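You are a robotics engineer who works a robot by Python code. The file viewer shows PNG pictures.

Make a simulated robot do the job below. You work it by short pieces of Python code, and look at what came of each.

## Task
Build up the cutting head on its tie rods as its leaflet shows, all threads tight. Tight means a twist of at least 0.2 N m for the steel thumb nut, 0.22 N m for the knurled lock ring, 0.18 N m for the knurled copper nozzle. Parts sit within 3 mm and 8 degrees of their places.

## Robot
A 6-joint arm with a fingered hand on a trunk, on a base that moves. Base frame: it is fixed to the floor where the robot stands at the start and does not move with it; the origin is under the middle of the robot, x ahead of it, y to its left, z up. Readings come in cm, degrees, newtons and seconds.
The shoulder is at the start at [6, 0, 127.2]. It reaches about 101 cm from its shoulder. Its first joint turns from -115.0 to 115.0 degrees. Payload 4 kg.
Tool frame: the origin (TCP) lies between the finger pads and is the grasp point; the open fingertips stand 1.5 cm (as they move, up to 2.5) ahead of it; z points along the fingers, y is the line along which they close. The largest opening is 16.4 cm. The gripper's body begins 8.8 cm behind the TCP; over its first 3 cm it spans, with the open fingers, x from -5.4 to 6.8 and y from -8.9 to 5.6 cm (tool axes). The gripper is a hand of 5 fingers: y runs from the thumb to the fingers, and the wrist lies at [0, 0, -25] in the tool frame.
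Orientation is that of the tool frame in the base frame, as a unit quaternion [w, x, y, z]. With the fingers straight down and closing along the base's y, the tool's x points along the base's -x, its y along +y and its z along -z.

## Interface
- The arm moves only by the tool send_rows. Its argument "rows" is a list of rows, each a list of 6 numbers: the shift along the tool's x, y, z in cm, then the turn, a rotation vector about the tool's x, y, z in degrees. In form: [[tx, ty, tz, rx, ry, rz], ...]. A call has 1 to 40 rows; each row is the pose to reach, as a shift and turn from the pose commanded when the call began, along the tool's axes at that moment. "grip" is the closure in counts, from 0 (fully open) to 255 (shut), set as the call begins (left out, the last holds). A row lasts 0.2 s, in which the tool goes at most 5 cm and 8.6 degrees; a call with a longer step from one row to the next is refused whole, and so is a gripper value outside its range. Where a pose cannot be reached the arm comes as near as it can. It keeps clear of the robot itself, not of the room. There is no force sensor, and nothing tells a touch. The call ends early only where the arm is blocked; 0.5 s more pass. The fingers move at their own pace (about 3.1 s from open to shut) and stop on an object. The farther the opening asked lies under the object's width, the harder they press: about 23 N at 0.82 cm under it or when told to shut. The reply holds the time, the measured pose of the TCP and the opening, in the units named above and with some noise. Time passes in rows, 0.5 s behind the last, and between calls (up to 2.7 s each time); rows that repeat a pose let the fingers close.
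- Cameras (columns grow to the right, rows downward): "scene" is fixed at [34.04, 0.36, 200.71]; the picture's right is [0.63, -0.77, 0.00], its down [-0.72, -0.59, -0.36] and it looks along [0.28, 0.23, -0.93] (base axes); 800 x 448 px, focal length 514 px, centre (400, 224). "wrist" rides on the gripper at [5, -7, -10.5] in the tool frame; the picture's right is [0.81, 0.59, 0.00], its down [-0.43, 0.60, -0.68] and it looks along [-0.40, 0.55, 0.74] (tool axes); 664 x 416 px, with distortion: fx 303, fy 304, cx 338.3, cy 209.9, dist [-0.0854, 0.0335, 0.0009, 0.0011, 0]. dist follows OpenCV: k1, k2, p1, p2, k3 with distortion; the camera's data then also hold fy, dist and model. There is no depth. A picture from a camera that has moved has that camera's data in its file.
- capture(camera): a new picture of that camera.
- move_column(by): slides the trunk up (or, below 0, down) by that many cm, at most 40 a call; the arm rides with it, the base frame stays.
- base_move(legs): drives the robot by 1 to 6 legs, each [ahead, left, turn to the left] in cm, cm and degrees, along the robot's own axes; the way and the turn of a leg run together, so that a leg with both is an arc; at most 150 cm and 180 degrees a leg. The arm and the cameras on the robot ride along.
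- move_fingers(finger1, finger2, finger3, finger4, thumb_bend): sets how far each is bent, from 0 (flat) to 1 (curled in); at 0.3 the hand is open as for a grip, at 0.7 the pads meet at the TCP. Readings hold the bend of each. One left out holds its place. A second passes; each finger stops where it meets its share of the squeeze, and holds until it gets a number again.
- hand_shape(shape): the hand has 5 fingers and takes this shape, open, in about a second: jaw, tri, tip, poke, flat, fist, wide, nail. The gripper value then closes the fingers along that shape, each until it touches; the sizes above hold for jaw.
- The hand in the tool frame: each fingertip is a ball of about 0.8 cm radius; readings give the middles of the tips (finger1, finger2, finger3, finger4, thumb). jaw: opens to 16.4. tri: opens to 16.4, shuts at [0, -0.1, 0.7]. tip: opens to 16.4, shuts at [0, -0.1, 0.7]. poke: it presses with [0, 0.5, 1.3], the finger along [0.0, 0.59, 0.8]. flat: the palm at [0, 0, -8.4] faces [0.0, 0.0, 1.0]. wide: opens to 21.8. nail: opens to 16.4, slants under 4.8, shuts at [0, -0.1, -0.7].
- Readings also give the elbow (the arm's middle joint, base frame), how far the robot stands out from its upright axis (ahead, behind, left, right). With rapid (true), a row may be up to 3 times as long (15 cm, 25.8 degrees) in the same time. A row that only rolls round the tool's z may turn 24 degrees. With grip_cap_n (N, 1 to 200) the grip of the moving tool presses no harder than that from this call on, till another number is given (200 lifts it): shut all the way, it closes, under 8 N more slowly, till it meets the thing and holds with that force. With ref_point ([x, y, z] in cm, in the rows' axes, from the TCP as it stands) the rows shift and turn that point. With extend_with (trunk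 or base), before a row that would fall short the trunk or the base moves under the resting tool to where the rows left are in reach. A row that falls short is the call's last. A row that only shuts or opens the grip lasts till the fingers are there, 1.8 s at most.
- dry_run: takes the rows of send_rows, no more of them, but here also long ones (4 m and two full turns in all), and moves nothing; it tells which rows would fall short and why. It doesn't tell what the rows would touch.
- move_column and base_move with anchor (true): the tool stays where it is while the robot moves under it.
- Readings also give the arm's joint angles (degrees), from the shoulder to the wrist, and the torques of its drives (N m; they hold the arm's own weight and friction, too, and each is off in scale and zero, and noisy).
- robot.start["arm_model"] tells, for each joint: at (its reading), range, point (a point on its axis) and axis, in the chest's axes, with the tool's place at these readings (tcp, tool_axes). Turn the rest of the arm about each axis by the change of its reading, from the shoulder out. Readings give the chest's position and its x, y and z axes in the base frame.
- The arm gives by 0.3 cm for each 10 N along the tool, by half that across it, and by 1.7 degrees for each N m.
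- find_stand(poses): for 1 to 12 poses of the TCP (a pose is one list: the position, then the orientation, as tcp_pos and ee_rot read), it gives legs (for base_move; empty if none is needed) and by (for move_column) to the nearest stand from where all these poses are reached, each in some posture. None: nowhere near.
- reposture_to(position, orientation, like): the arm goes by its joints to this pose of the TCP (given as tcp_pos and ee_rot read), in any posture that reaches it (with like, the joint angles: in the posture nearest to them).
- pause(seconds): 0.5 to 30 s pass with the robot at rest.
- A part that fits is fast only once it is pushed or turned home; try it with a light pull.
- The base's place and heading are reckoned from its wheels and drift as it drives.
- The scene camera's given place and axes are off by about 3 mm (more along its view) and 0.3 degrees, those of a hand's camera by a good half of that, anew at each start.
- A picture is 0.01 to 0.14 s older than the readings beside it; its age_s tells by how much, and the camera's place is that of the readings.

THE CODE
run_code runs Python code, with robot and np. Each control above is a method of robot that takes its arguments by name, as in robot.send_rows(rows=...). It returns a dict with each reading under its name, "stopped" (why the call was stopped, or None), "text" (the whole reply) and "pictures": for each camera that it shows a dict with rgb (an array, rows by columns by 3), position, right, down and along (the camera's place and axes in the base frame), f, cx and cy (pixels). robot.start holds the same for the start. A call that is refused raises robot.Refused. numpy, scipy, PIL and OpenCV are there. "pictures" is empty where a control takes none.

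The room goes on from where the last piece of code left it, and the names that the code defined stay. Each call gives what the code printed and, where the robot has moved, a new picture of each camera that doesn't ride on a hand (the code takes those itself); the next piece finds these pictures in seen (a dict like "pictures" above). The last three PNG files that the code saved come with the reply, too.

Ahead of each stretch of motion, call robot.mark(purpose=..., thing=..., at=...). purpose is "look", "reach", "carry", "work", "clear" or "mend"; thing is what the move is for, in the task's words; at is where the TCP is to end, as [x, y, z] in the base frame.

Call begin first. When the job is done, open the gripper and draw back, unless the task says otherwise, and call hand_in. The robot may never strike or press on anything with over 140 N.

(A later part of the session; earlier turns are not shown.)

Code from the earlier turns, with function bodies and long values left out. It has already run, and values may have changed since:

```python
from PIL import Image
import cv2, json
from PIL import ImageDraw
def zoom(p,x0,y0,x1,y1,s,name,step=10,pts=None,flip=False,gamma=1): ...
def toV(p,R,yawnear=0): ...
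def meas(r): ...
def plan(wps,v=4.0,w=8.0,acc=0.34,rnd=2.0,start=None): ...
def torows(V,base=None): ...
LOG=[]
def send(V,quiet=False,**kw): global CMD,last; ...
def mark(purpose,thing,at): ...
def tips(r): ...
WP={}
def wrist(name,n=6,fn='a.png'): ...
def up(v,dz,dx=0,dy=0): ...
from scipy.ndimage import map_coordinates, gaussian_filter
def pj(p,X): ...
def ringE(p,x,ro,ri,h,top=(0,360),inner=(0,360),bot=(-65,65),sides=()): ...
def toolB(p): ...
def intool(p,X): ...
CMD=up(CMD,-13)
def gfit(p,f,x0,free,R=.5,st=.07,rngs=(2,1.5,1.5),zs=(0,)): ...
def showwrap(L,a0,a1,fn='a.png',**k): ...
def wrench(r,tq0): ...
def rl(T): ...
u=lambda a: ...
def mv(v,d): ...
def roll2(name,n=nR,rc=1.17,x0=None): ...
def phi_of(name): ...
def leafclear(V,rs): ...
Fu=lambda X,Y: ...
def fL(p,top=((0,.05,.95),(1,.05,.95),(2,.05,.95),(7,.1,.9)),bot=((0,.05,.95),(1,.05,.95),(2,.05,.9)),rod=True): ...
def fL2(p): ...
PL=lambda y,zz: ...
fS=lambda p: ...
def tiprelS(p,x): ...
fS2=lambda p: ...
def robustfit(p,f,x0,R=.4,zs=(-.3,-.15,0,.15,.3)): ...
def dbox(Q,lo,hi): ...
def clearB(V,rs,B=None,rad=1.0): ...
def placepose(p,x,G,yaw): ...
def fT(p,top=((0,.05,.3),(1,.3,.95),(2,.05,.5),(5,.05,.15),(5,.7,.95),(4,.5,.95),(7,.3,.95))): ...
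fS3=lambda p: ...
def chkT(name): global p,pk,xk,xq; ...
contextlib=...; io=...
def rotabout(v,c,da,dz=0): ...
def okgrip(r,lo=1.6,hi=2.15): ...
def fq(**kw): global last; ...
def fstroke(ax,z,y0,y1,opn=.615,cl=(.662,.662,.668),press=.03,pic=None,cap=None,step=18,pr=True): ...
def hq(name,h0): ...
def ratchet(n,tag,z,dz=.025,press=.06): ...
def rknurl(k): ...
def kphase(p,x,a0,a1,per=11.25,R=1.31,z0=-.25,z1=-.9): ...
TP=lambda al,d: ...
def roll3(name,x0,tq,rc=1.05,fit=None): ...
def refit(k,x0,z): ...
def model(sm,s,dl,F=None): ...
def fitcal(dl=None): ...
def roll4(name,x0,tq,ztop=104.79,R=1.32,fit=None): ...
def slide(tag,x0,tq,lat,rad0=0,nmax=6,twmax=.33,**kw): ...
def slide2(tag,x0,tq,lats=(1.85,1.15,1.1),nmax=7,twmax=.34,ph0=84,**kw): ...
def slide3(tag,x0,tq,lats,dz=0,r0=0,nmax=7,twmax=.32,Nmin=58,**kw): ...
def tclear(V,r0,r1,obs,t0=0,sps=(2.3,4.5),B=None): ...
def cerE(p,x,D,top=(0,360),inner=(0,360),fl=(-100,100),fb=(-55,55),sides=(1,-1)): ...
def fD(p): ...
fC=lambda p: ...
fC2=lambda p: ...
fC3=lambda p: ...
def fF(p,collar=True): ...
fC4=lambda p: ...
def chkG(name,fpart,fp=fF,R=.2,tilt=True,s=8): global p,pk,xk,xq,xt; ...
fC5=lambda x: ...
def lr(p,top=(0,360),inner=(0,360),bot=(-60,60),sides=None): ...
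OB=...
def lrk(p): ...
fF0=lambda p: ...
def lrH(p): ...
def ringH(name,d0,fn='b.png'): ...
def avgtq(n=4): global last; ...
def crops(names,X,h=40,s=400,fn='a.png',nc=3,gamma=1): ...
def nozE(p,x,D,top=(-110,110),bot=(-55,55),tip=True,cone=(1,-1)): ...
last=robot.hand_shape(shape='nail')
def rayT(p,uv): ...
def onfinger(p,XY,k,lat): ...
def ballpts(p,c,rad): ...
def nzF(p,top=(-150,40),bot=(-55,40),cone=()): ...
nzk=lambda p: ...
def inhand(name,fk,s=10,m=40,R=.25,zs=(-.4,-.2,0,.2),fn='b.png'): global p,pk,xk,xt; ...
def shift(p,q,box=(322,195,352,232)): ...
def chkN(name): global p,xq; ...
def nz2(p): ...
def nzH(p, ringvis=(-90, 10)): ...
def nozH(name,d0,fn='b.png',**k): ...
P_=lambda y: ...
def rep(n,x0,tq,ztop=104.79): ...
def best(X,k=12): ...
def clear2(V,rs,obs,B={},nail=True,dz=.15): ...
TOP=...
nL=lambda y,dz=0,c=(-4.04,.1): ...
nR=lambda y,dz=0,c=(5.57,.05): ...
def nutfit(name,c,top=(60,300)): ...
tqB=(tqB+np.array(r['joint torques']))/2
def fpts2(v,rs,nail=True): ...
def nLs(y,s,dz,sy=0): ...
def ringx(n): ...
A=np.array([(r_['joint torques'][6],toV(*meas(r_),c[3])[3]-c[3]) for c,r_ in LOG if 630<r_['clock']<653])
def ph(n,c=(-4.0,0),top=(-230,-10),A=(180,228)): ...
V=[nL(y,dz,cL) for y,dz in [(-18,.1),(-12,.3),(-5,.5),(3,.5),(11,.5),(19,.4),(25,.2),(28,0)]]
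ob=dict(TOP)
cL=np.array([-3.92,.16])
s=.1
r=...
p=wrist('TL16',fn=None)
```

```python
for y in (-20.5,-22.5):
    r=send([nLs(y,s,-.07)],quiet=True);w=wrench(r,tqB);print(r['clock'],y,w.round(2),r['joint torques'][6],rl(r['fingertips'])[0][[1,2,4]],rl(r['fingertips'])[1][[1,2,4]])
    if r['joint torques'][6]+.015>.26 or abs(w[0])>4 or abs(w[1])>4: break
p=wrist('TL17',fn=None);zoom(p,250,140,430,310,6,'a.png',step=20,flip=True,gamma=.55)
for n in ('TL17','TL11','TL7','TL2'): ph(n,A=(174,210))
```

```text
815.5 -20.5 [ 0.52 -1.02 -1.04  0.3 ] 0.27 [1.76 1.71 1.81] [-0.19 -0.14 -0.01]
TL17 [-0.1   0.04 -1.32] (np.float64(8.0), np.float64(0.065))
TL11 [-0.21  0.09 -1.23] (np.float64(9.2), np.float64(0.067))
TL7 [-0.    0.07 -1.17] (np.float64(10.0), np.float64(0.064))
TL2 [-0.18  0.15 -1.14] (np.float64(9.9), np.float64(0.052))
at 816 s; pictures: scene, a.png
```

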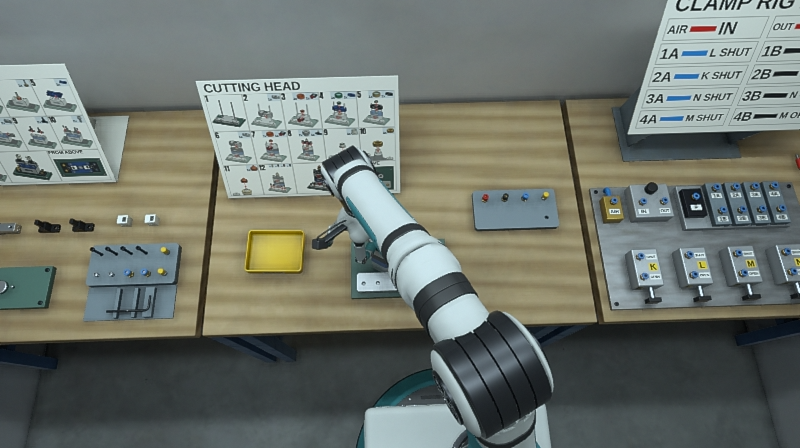

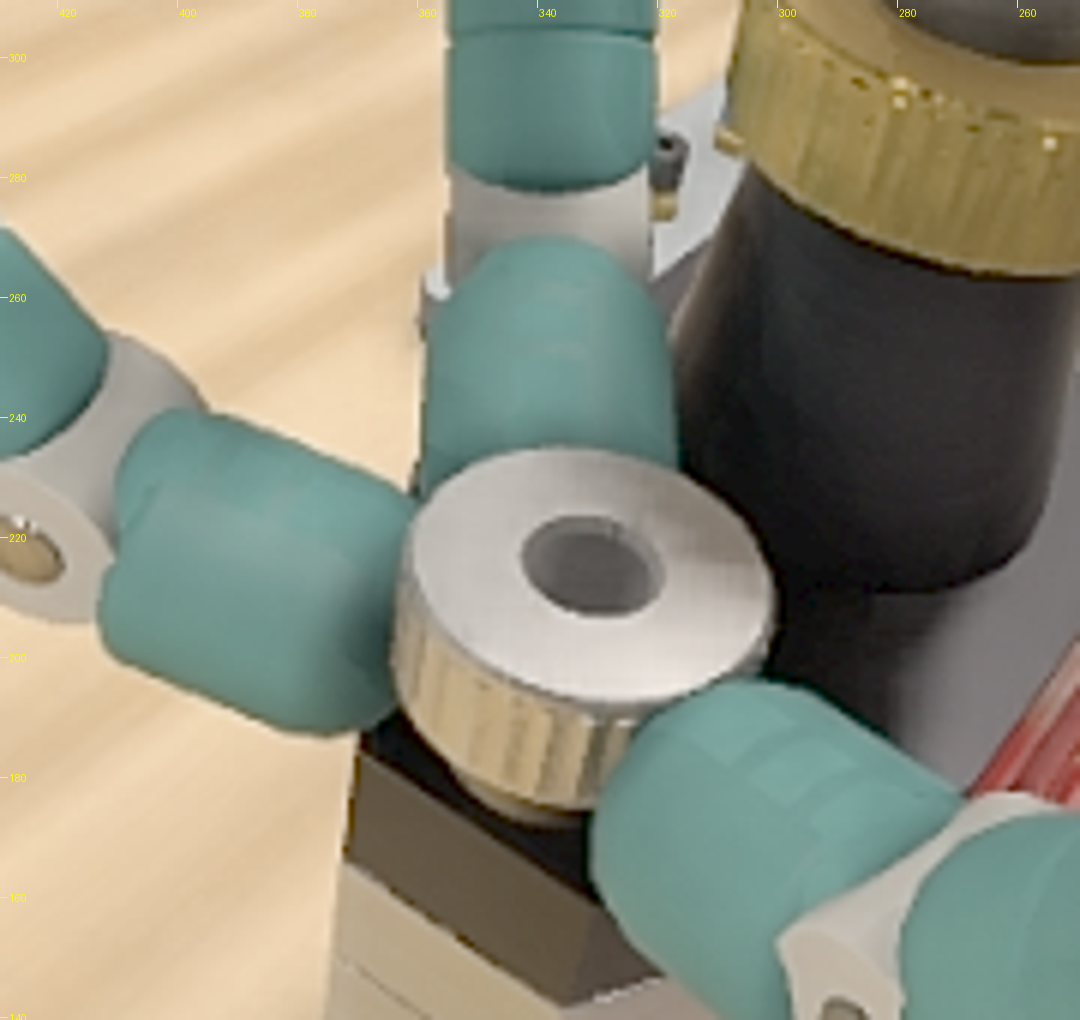

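```python
names=['TL5','TL6','TL7','TL8','TL9','TL10','TL11','TL13','TL14','TL15','TL16','TL17'];LL=[ph(n,A=(174,210) if n not in('TL9','TL14') else (216,264)) for n in names]
showwrap(LL[:4]+LL[5:8]+LL[9:],150,240,fn='a.png')
def topface(p,x,s=110):
    g=np.arange(-1.35,1.35,1/s);G=np.stack(np.meshgrid(g,-g),-1).reshape(-1,2);uu=pj(p,np.c_[G+x[:2],np.full(len(G),x[2])]).astype(np.float32).reshape(len(g),-1,2)
    a=cv2.remap(p['rgb'],uu[...,0],uu[...,1],cv2.INTER_CUBIC).astype(float).mean(-1);a=a/gaussian_filter(a,14)
    return np.clip(128+(a-1)*2500,0,255).astype(np.uint8)
ims=[topface(p,x) for p,x in LL];Image.fromarray(np.concatenate([np.concatenate(ims[i:i+4],1) for i in (0,4,8)])).save('b.png')
```

```text
TL5 [-0.03  0.15 -1.25] (np.float64(9.7), np.float64(0.022))
TL6 [-0.02  0.08 -1.18] (np.float64(9.7), np.float64(0.039))
TL7 [-0.    0.07 -1.17] (np.float64(10.0), np.float64(0.064))
TL8 [-0.09  0.04 -1.19] (np.float64(9.7), np.float64(0.066))
TL9 [ 0.06  0.14 -1.04] (np.float64(6.5), np.float64(0.074))
TL10 [-0.24  0.07 -1.22] (np.float64(9.2), np.float64(0.042))
TL11 [-0.21  0.09 -1.23] (np.float64(9.2), np.float64(0.067))
TL13 [ 0.06 -0.01 -1.32] (np.float64(11.3), np.float64(0.031))
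TL14 [ 0.05  0.25 -1.21] (np.float64(8.6), np.float64(0.063))
TL15 [-0.06  0.04 -1.37] (np.float64(8.6), np.float64(0.012))
TL16 [-0.09  0.05 -1.3 ] (np.float64(10.3), np.float64(0.057))
TL17 [-0.1   0.04 -1.32] (np.float64(8.0), np.float64(0.065))
at 816 s; pictures: a.png, b.png
```

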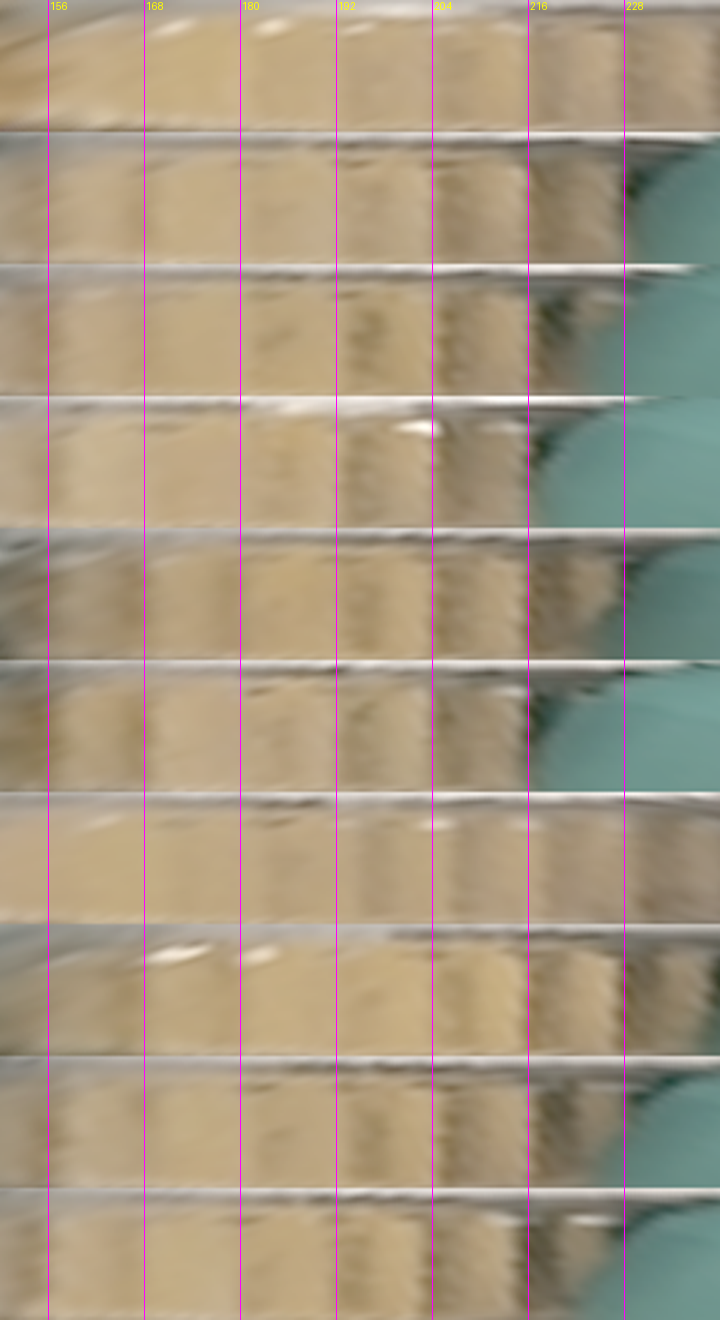

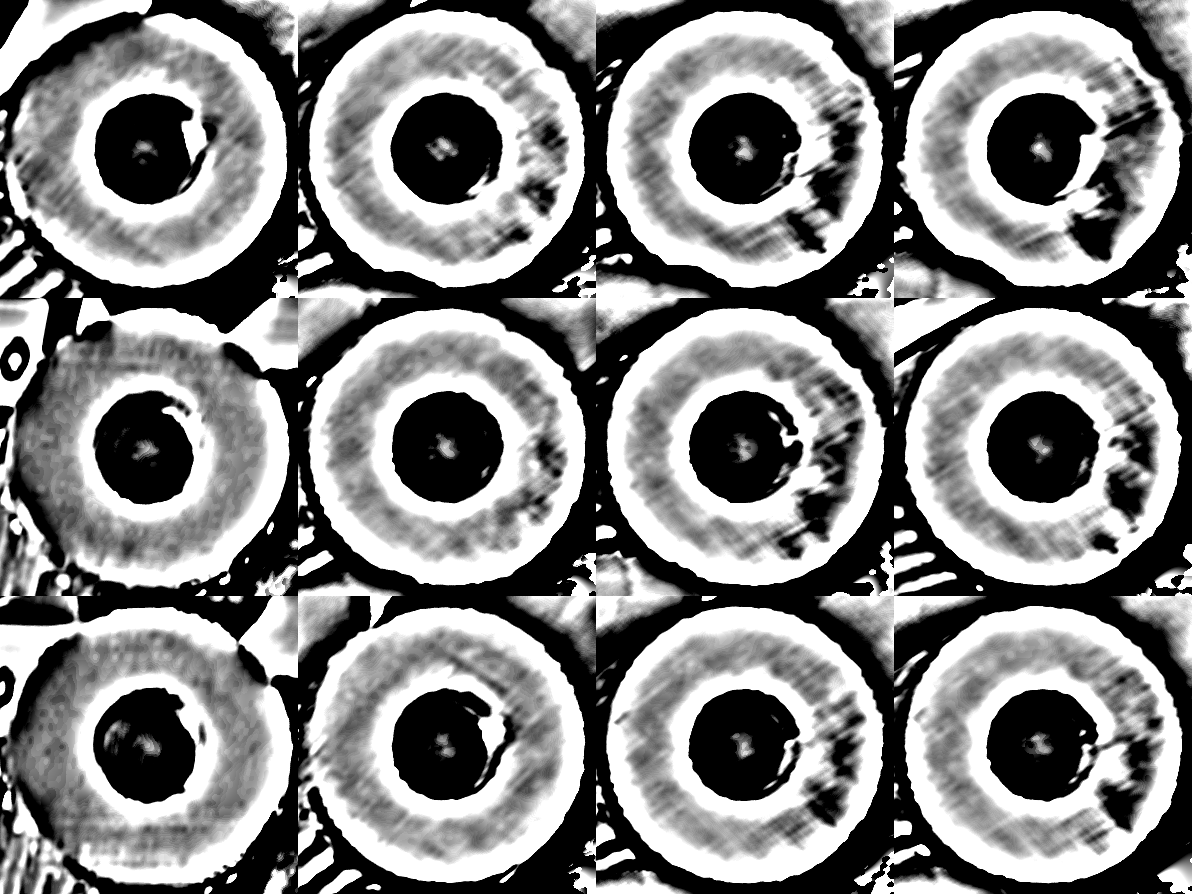

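```python
def stripes(n,off=(0,0)):
    p=WP[n];t,R=toolB(p);x=[q for q in LL if q[0] is p][0][1]
    return p,x
ims=[]
for n in ('TL6','TL7','TL8','TL15','TL16','TL17'):
    a=WP[n]['rgb'][170:205,325:370][::-1,::-1].astype(float);a=np.clip((a-40)*1.8,0,255).astype(np.uint8);ims.append(cv2.resize(np.ascontiguousarray(a),None,fx=10,fy=10,interpolation=cv2.INTER_CUBIC))
I=Image.fromarray(np.concatenate([np.concatenate(ims[:3]),np.concatenate(ims[3:])],1));d=ImageDraw.Draw(I)
for x_ in range(0,900,50): d.line([x_,0,x_,1050],fill=(255,0,255))
I.save('a.png')
print(shift(WP['TL16'],WP['TL17'],(338,178,358,194)),shift(WP['TL16'],WP['TL17'],(318,205,345,228)))
print(shift(WP['TL6'],WP['TL7'],(338,176,358,192)),shift(WP['TL6'],WP['TL7'],(318,203,345,226)))
```

```text
(array([-0.2,  0.4]), 0.99) (array([-0.4,  0.2]), 0.99)
(array([-2.4, -1.8]), 0.91) (array([ 0.2, -0.2]), 0.97)
at 816 s; pictures: a.png
```

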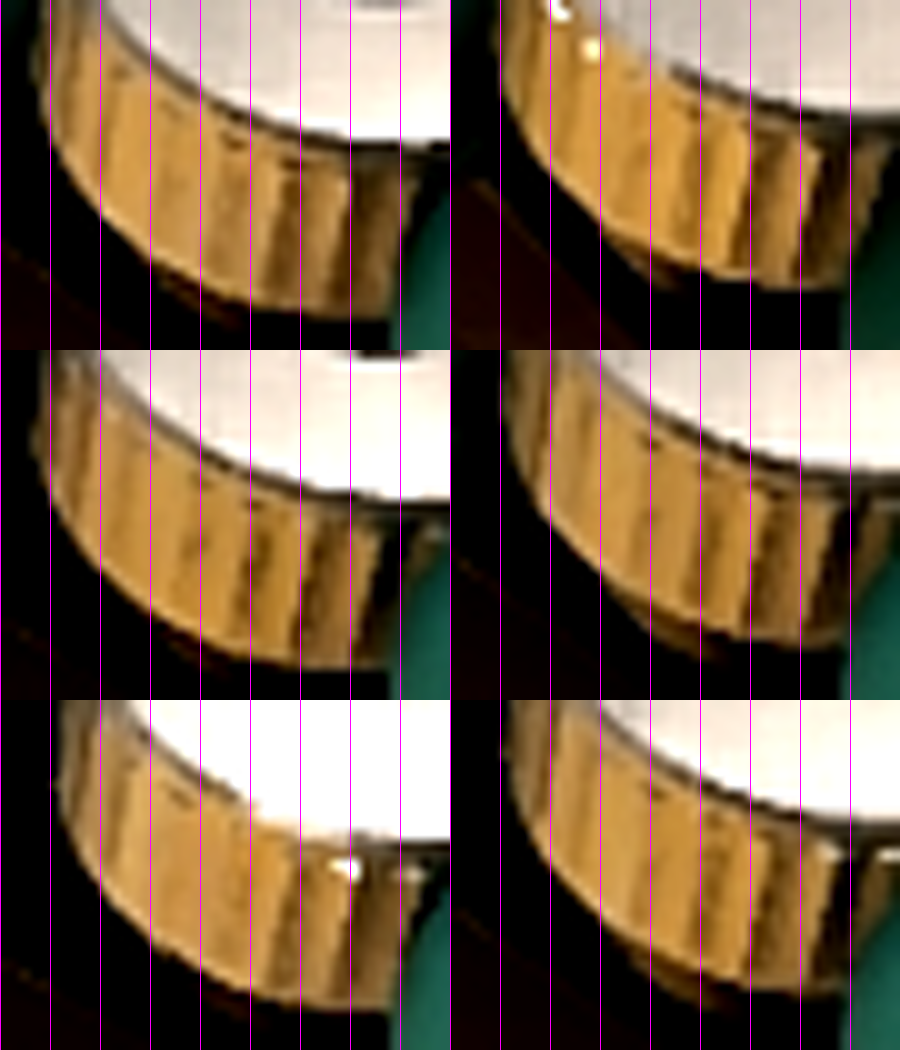

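```python
T=avgtq(3);print(T[:,6],T[:,6].mean()+.015,wrench(last,tqB).round(2));tips(last)
free=[r_['joint torques'][6] for c,r_ in LOG if r_['clock']>778 and r_['grip_width']>3.5];print(free,np.mean(free))
```

```text
[0.22 0.22 0.27] 0.25166666666666665 [ 0.25 -0.62 -0.32  0.29]
bend [0.25, 0.72, 0.72, 0.19, 0.59] r [ 9.49  1.7   1.63 10.11  1.81] z [ 0.44 -0.67 -0.81  0.21 -0.74] lat [ 0.05 -0.    0.02 -0.09  0.01] w 1.98
[-0.07, 0.01, -0.02, -0.02, -0.02, -0.01, -0.02] -0.02142857142857143
at 817 s; pictures: scene
```

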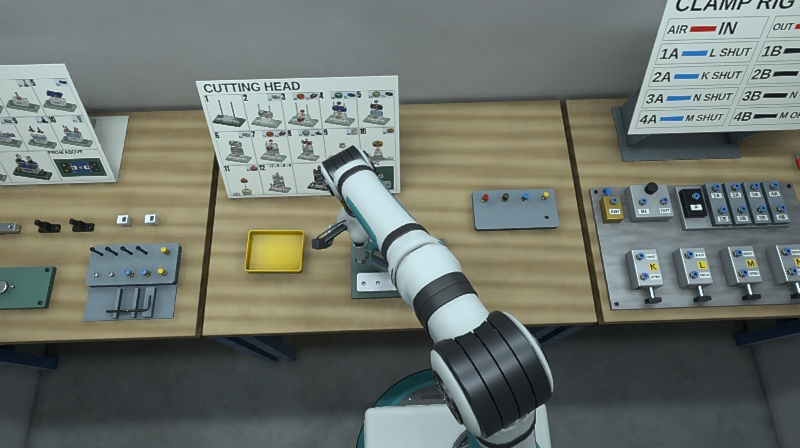

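```python
ph('TL18',A=(174,210));mark('clear','left steel thumb nut',up(CMD,8))
c0=CMD.copy();r=send([c0+[0,0,0,.2,0,0],c0+[0,0,0,.4,0,0],c0+[0,0,.1,1.5,0,0]],grip=196,quiet=True);print(wrench(r,tqB).round(2));tips(r)
L=[ph('TL13',A=(186,234)),ph('TL5',A=(186,234)),ph('TL19',A=(186,234))];showwrap(L,150,270,fn='a.png')
ob=dict(TOP);ob['nutL']=OB['nutL'];ob['nutR']=(np.array([5.57,0]),1.32,1.32,102.8,104.75)
cR=np.array([5.72,.1])
W=[nL(-12,4,cL),np.r_[nL(-10,8.3,cL)[:4],0,-3],np.r_[nR(-10,8.3,cR)[:4],0,3],nR(-8,5,cR),nR(-8,1.4,cR)]
V=plan(W,v=2.8,w=7,rnd=1.2);print(len(V),clear2(V,[11.8,2.7,2.7,11.8,2.7],ob));print(robot.dry_run(rows=torows(V))['text'])
for y in (-8,-18,-45,-50,-53): print(y,clear2(nR(y,0,cR),[11.8 if y>-20 else 9.4,1.8,1.8,11.8,1.8],{k:ob[k] for k in ob if k!='nutR'}))
```

```text
TL18 [-0.11  0.03 -1.33] (np.float64(7.6), np.float64(0.065))
[-0.06 -0.37 -0.57  0.01]
bend [0.17, 0.66, 0.67, 0.15, 0.54] r [10.65  2.61  2.57 10.61  2.83] z [-0.12 -0.83 -0.8  -0.12 -0.75] lat [-0.   -0.04  0.06 -0.    0.04] w 4.33
TL13 [ 0.06 -0.01 -1.32] (np.float64(10.7), np.float64(0.047))
TL5 [-0.03  0.15 -1.25] (np.float64(8.9), np.float64(0.047))
TL19 [-0.04  0.02 -1.26] (np.float64(5.6), np.float64(0.055))
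11 {'cone': [3.9, 2.0, 0.5, 4.6, 2.7], 'ring': [2.5, 1.6, 0.3, 3.1, 2.4], 'knurl': [1.5, 2.2, 1.0, 2.2, 2.5], 'tipc': [1.1, 2.1, 1.3, 2.2, 2.1], 'nutL': [2.2, 0.5, 0.6, 7.5, 0.4], 'nutR': [7.8, 0.7, 0.6, 4.8, 0.6]}
every row is in reach
fingertips at the last pose, as now bent (base frame): [[55.6, 24.7, 106.6], [64.8, 20.5, 105.7], [66.4, 18.0, 105.3], [66.6, 7.9, 103.5], [61.5, 16.5, 105.7]]
-8 {'cone': [2.9, 1.7, 3.6, 9.8, 2.2], 'ring': [1.5, 2.1, 4.0, 8.6, 2.6], 'knurl': [0.3, 3.2, 5.2, 8.4, 3.9], 'tipc': [0.1, 3.6, 6.5, 8.6, 4.6], 'nutL': [1.0, 6.5, 8.8, 14.6, 7.4]}
-18 {'cone': [2.9, 2.0, 3.7, 9.6, 1.9], 'ring': [1.4, 2.4, 4.1, 8.4, 2.3], 'knurl': [0.2, 3.8, 5.3, 8.2, 3.6], 'tipc': [-0.0, 4.2, 6.6, 8.4, 4.0], 'nutL': [0.6, 7.0, 9.0, 14.4, 7.0]}
-45 {'cone': [2.4, 2.8, 3.9, 8.8, 0.8], 'ring': [1.3, 3.2, 4.3, 7.6, 0.9], 'knurl': [0.7, 4.4, 5.5, 7.4, 1.7], 'tipc': [0.9, 5.7, 6.8, 7.6, 2.0], 'nutL': [2.2, 7.9, 9.2, 13.3, 5.3]}
-50 {'cone': [2.7, 3.0, 3.9, 8.5, 0.5], 'ring': [1.6, 3.3, 4.3, 7.4, 0.5], 'knurl': [1.1, 4.5, 5.5, 7.2, 1.3], 'tipc': [1.2, 5.8, 6.8, 7.3, 1.6], 'nutL': [3.0, 8.1, 9.2, 12.9, 5.0]}
-53 {'cone': [2.9, 3.1, 3.9, 8.4, 0.3], 'ring': [1.7, 3.3, 4.3, 7.3, 0.3], 'knurl': [1.3, 4.6, 5.5, 7.0, 1.1], 'tipc': [1.5, 5.9, 6.8, 7.2, 1.3], 'nutL': [3.5, 8.1, 9.2, 12.7, 4.8]}
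at 818 s; pictures: scene, a.png
```

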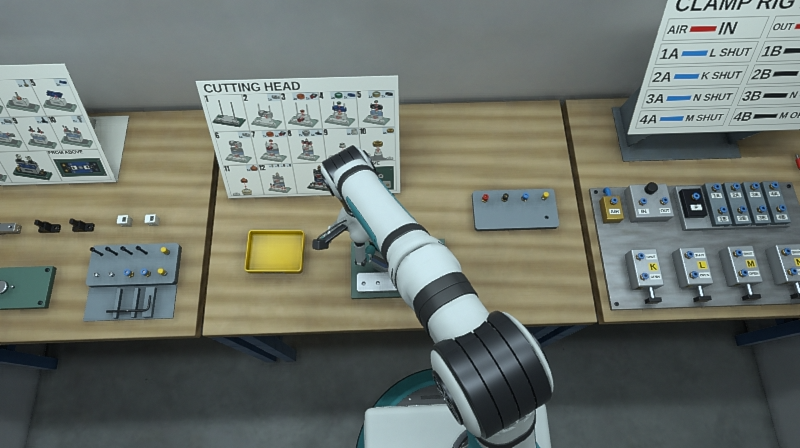

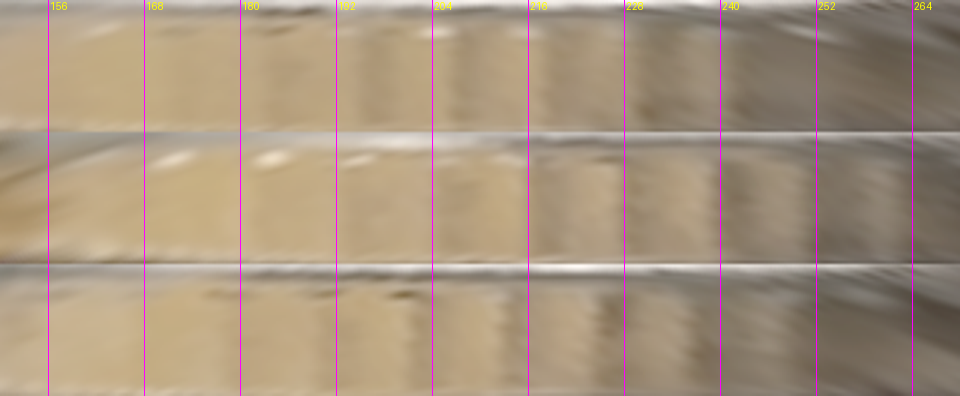

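```python
mark('reach','right steel thumb nut',nR(-4))
W=[nL(-12,4,cL),np.r_[nL(-9,8.4,cL)[:4],0,-3],np.r_[nR(-6,8.4,cR)[:4],0,3],nR(-4,5,cR),nR(-4,1.4,cR)]
V=plan(W,v=2.6,w=7,rnd=1.2);print(len(V),clear2(V,[11.8,2.7,2.7,11.8,2.7],ob));print(V[:,[0,2]].round(1).tolist())
r=send(V);tqC=np.array(r['joint torques']);wrist('TR0');d=nutfit('TR0',[5.6,0],top=(-200,20))
```

```text
12 {'cone': [4.0, 1.8, 0.5, 4.6, 2.9], 'ring': [2.6, 1.4, 0.3, 3.0, 2.5], 'knurl': [1.6, 2.0, 1.0, 2.1, 2.6], 'tipc': [1.3, 2.2, 1.3, 2.2, 2.3], 'nutL': [2.5, 0.5, 0.6, 7.4, 0.3], 'nutR': [7.8, 0.7, 0.6, 4.7, 0.6]}
[[-3.9, 104.1], [-3.9, 105.7], [-3.8, 108.1], [-3.8, 110.5], [-2.2, 111.7], [0.2, 111.7], [2.6, 111.7], [5.0, 111.6], [5.6, 109.5], [5.6, 107.1], [5.6, 105.5], [5.6, 104.7]]
t 820.9 meas [  5.5    0.18 104.7   -4.17  -1.9    8.89] d [-0.1   0.11  0.02 -0.17  0.28  0.16] w 3.77 q [-7.4, 6.6, 0.0, 117.3, 10.8, 57.4, 5.4] tq [1.03, -14.82, 0.82, -6.41, 0.29, -0.06, 0.01] chest z 114.0 
fit [  5.48  -0.2  104.91   0.     0.     0.  ] med 0.14 in 0.9 sd [0.01 0.01 0.02]
grip centre [  5.59   0.08 105.62] nut top - grip centre [-0.11 -0.28 -0.71]
at 821 s; pictures: scene, a.png, b.png
```

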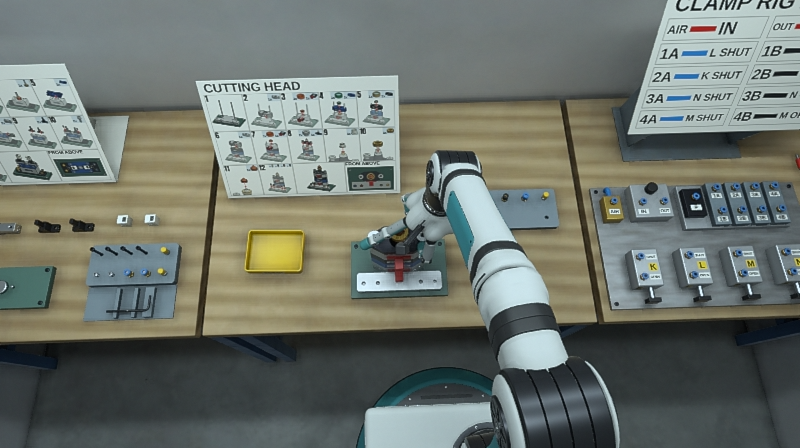

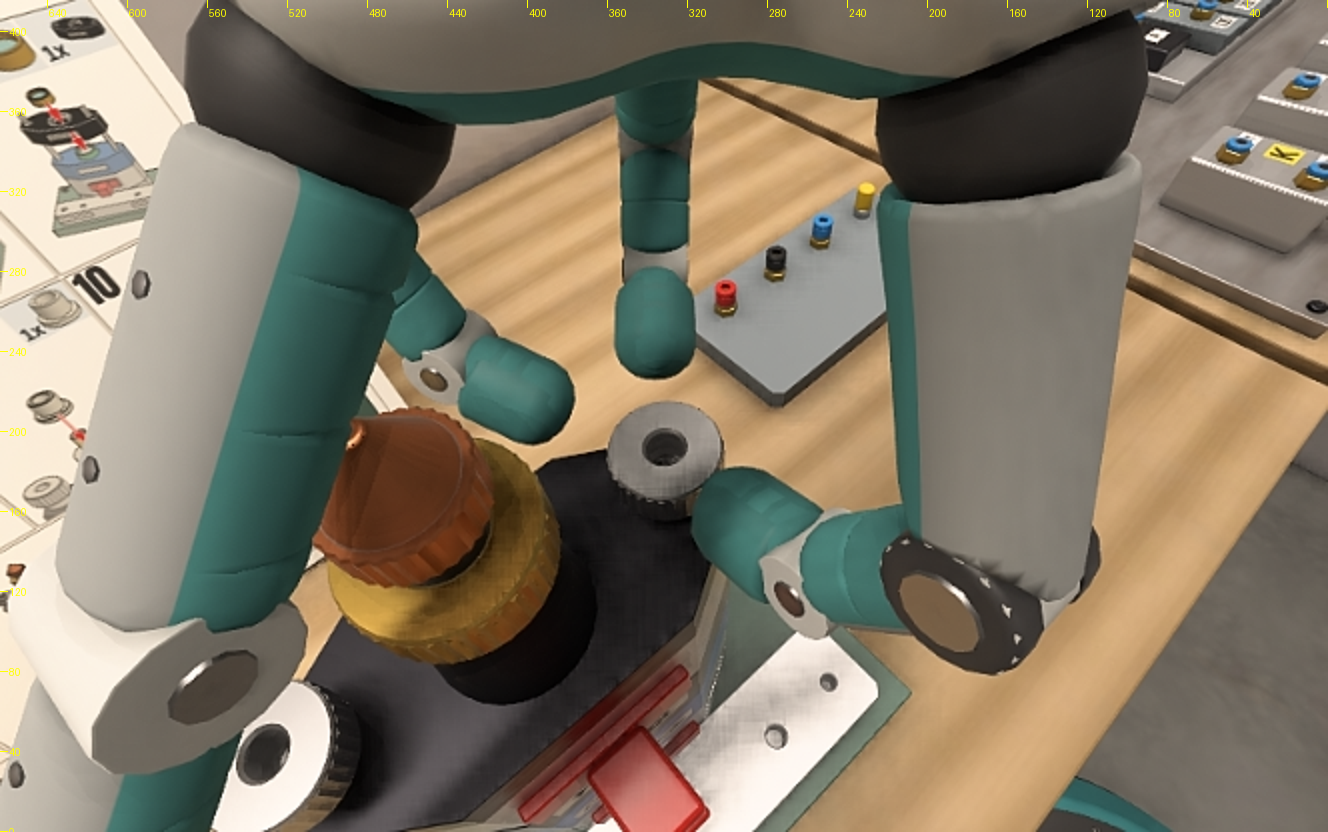

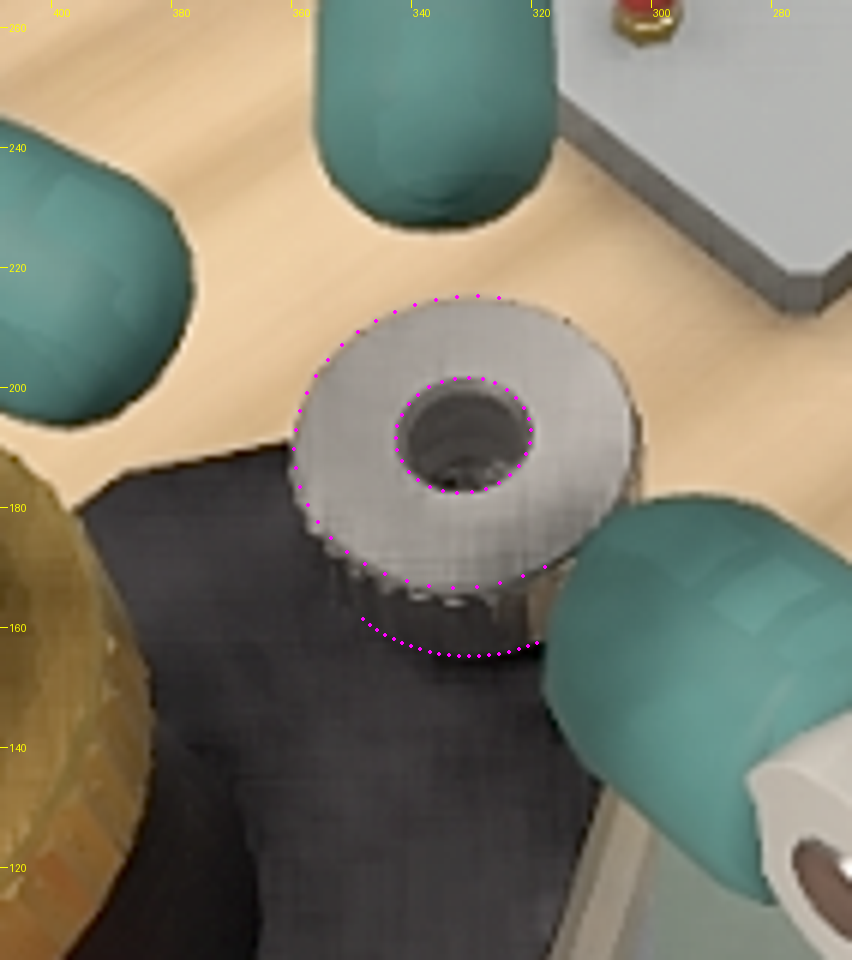

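```python
cR=np.array([5.72,-.08])
r=send([nR(-4,.9,cR),nR(-4,.35,cR),nR(-4,.1,cR)],quiet=True);print(wrench(r,tqC).round(2),r['joint torques'])
wrist('TR1');d=nutfit('TR1',[5.55,-.1],top=(-200,20));print(intool(WP['TR1'],toolB(WP['TR1'])[0]+d).round(2))
def phR(n,A=(200,236)): return ph(n,c=(5.55,-.1),A=A)
phR('TR1');
```

```text
[0.14 0.16 0.67 0.02] [1.05, -14.35, 0.78, -6.31, 0.34, -0.1, 0.03]
fit [  5.43  -0.23 104.76   0.     0.     0.  ] med 0.19 in 0.85 sd [0.01 0.01 0.02]
grip centre [  5.55  -0.26 104.34] nut top - grip centre [-0.13  0.03  0.42]
[ 0.19  0.   -0.4 ]
TR1 [ 0.34 -0.01 -1.34] (np.float64(11.6), np.float64(0.054))
at 822 s; pictures: scene, a.png, b.png
```

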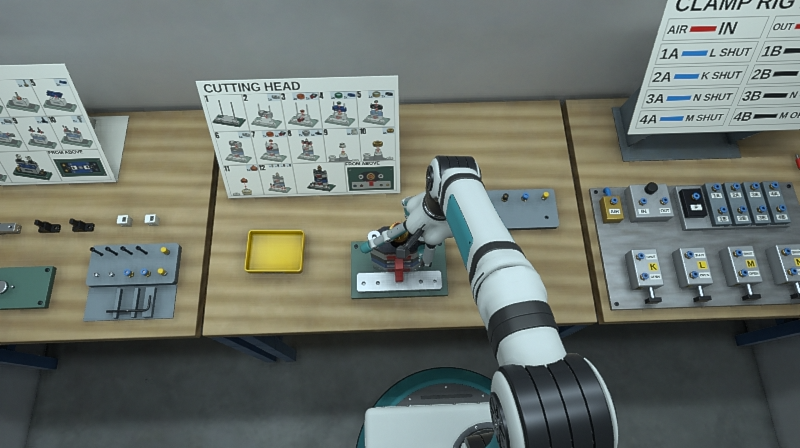

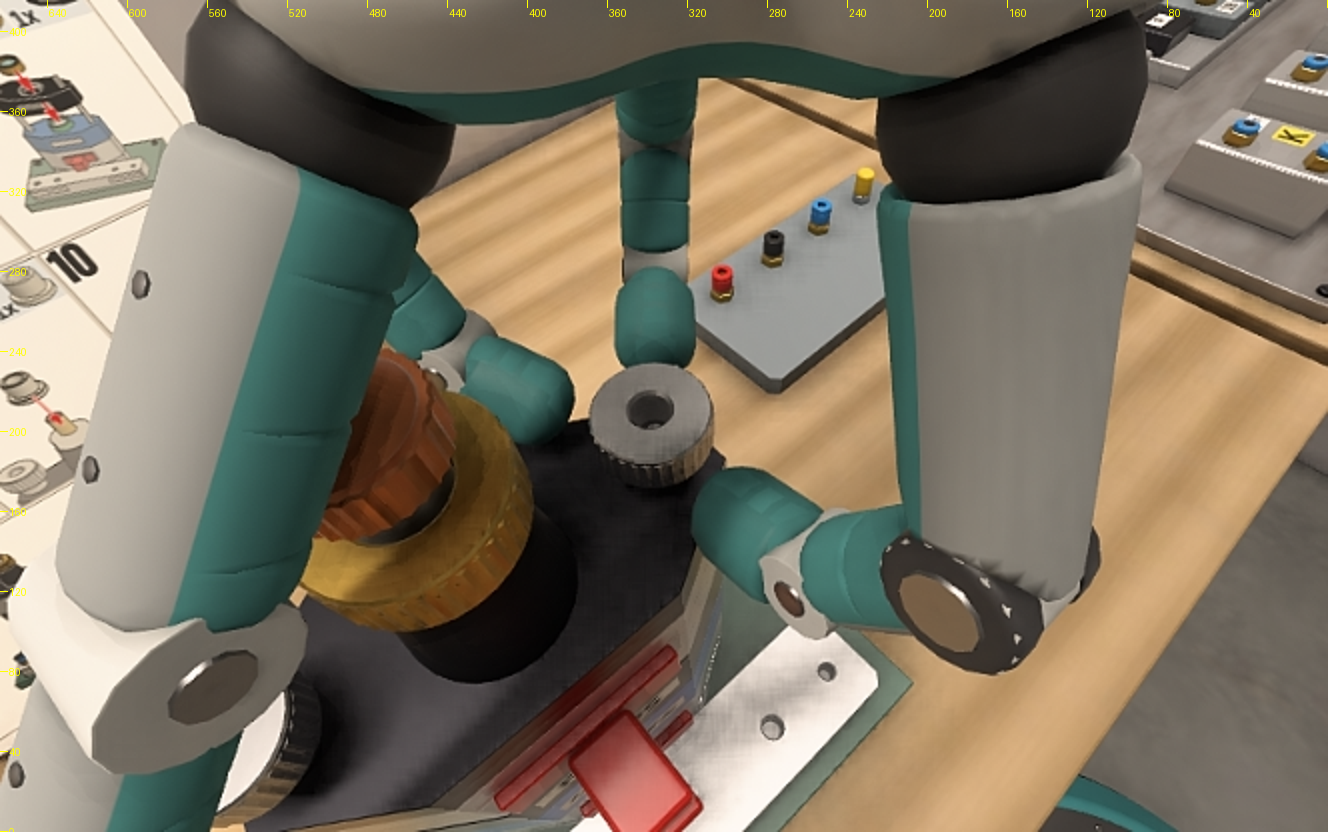

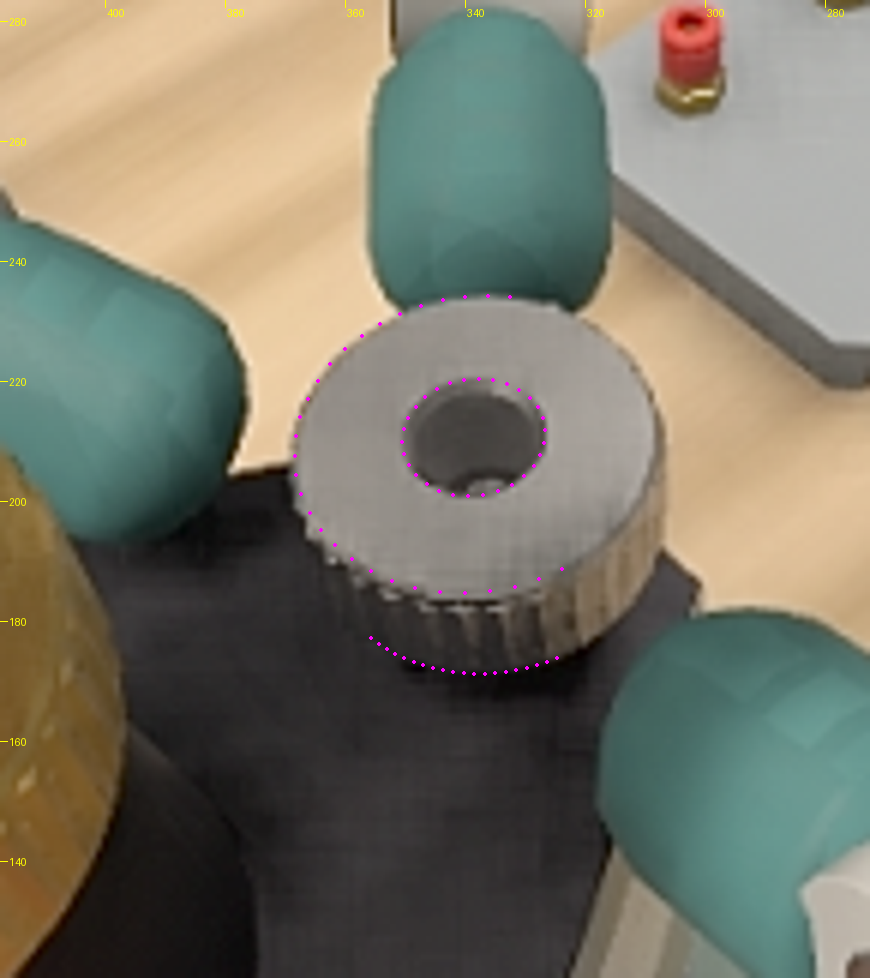

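```python
mark('work','right steel thumb nut',nR(-50));cR=np.array([5.65,-.06]);tqC=(tqC+np.array(last['joint torques']))/2
def nRs(y,s,dz,sy=0): return mv(nR(y,dz,cR),-s*u(y)+sy*u(y+90))
r=send([nRs(y,.1*(-4-y)/34,.03) for y in (-4.2,-4.6,-6.5,-10,-14,-18,-22,-26,-30,-34,-38)],grip=255,grip_cap_n=200,quiet=True);print(r['clock'],wrench(r,tqC).round(2),r['joint torques']);tips(r)
p=wrist('TR2');zoom(p,250,140,430,310,6,'b.png',step=20,flip=True,gamma=.55);phR('TR2',A=(170,206));
```

```text
824.4 [-5.22  0.39 -2.51  0.09] [2.79, -13.98, 0.84, -5.61, -0.45, 0.7, 0.11]
bend [0.17, 0.72, 0.71, 0.26, 0.59] r [10.52  1.63  1.8   9.6   1.74] z [ 0.06 -0.89 -0.82  0.35 -0.95] lat [0.06 0.13 0.41 0.02 0.  ] w 2.07
TR2 [-0.07  0.11 -1.37] (np.float64(6.1), np.float64(0.06))
at 824 s; pictures: scene, a.png, b.png
```

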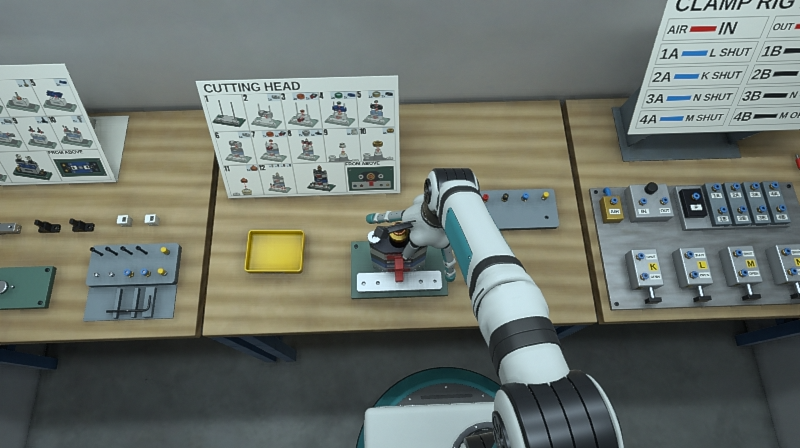

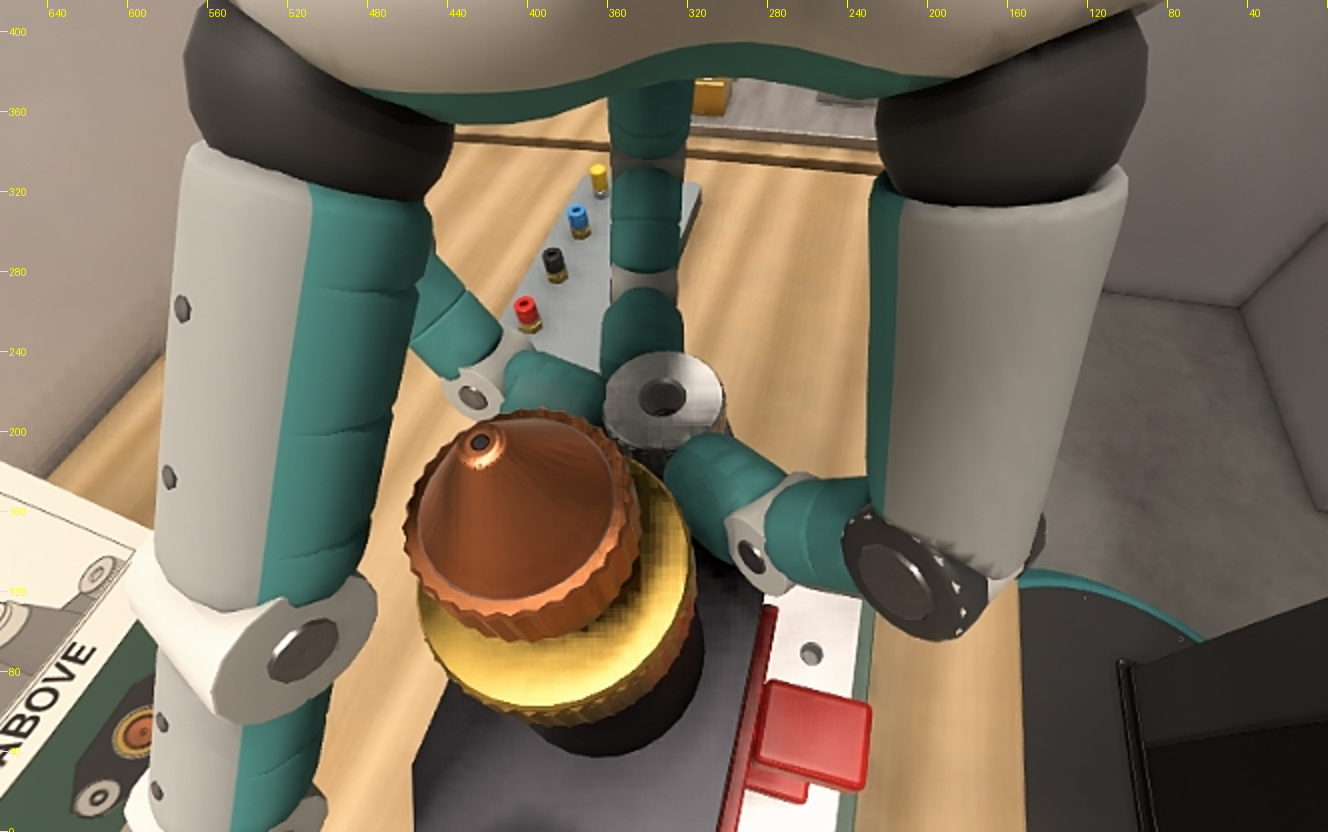

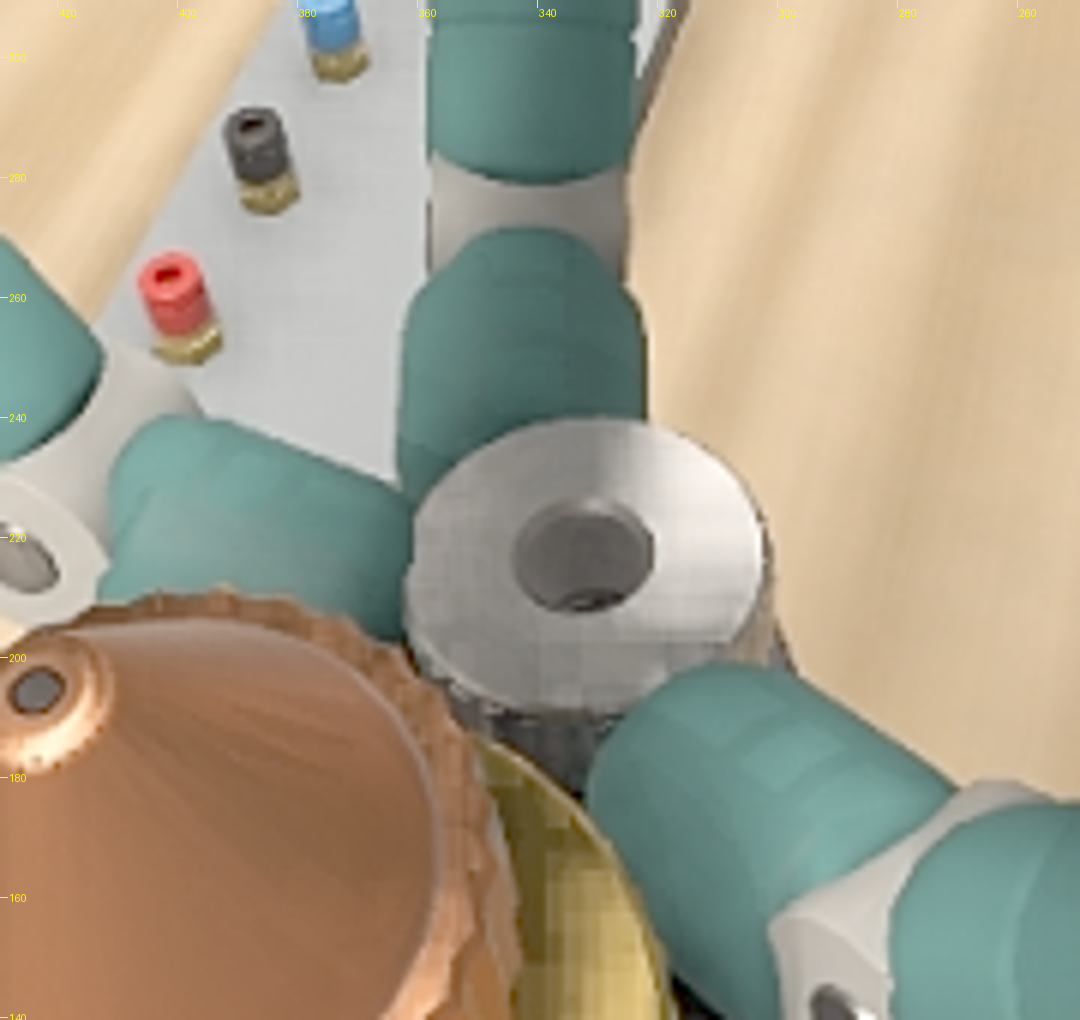

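```python
s=.1;w=wrench(last,tqC)
for i,y in enumerate((-42,-45.5,-48)):
    s+=np.clip(-.02*(w[0]+1),-.08,.1)
    r=send([nRs(y,s,-.02)],quiet=True);w=wrench(r,tqC);print(r['clock'],y,round(s,2),w.round(2),r['joint torques'][6],rl(r['fingertips'])[0][[1,2,4]],rl(r['fingertips'])[1][[1,2,4]]);phR('TR3%d'%i,A=(170,206))
    if r['joint torques'][6]+.02>.25 or abs(w[0])>6.5 or abs(w[1])>4.5: break
p=WP['TR3%d'%i];zoom(p,250,140,430,310,6,'b.png',step=20,flip=True,gamma=.55)
```

```text
825.0 -42 0.18 [-4.59  0.76 -1.55  0.11] 0.14 [1.49 1.8  1.74] [-0.21 -0.41 -0.  ]
TR30 [-0.16  0.13 -1.31] (np.float64(1.1), np.float64(0.069))
825.6 -45.5 0.26 [-4.09  1.42 -0.87  0.19] 0.22 [1.51 1.86 1.7 ] [-0.11 -0.24 -0.03]
TR31 [-0.23  0.1  -1.33] (np.float64(8.7), np.float64(0.03))
826.1 -48 0.32 [-3.81  1.16 -0.69  0.11] 0.14 [1.51 1.86 1.7 ] [-0.11 -0.24 -0.03]
TR32 [-0.27  0.06 -1.35] (np.float64(8.4), np.float64(0.005))
at 826 s; pictures: scene, b.png
```

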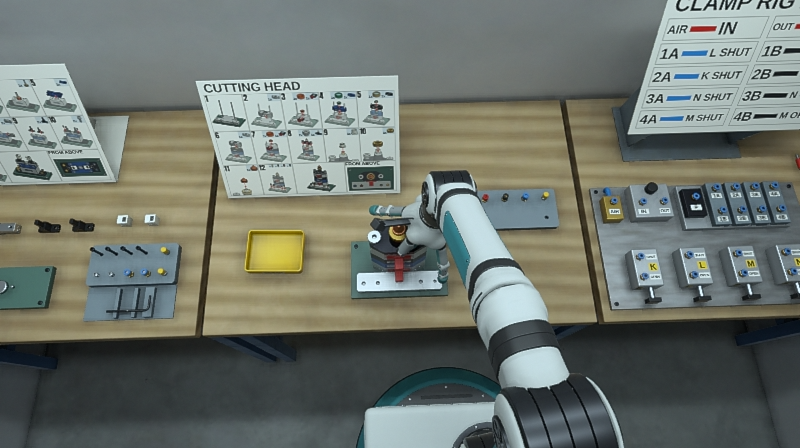

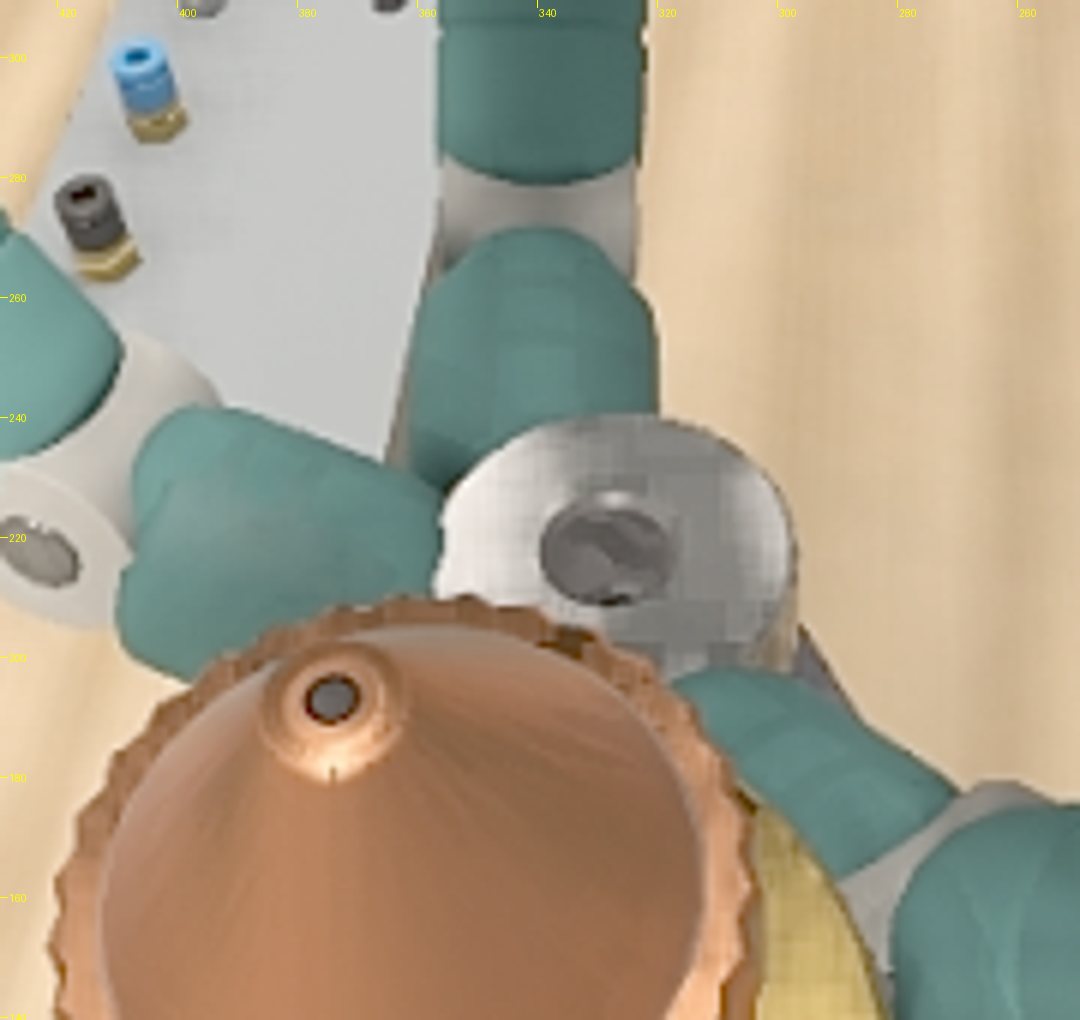

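```python
T=avgtq(2);print(T[:,6],wrench(last,tqC).round(2));tips(last);p,x=phR('TR4',A=(170,206))
def room(p,x,nutc=(5.57,0)):
    t,R=toolB(p);v=toV(t+np.r_[np.array(nutc)-x[:2],104.72-x[2]],R,CMD[3]);return clear2(v,[9.4,1.7,1.8,9.4,1.75],{k:TOP[k] for k in('cone','ring')},dz=0)
print(room(p,x));print(room(*ph('TL8'),nutc=(-4.04,-.01)),room(*ph('TL17'),nutc=(-4.04,-.01)))
zoom(p,0,0,664,416,2,'a.png',step=40,flip=True,gamma=.7)
```

```text
[0.21 0.26] [-4.26  0.76 -0.91  0.24]
bend [0.17, 0.73, 0.71, 0.27, 0.59] r [10.52  1.5   1.87  9.37  1.81] z [ 0.06 -0.89 -0.87  0.53 -0.79] lat [ 0.06  0.05  0.15  0.02 -0.05] w 2.05
TR4 [-0.28  0.05 -1.35] (np.float64(9.9), np.float64(0.01))
{'cone': [2.8, 2.5, 3.5, 7.8, 0.3], 'ring': [1.6, 2.8, 3.9, 6.9, 0.3]}
TL8 [-0.09  0.04 -1.19] (np.float64(9.0), np.float64(0.101))
TL17 [-0.1   0.04 -1.32] (np.float64(7.4), np.float64(0.122))
{'cone': [9.7, 2.6, -0.1, 3.5, 3.1], 'ring': [8.6, 3.1, -0.2, 2.2, 3.3]} {'cone': [9.6, 2.8, 0.2, 3.0, 2.9], 'ring': [8.6, 3.3, 0.2, 1.8, 3.2]}
at 827 s; pictures: scene, a.png
```

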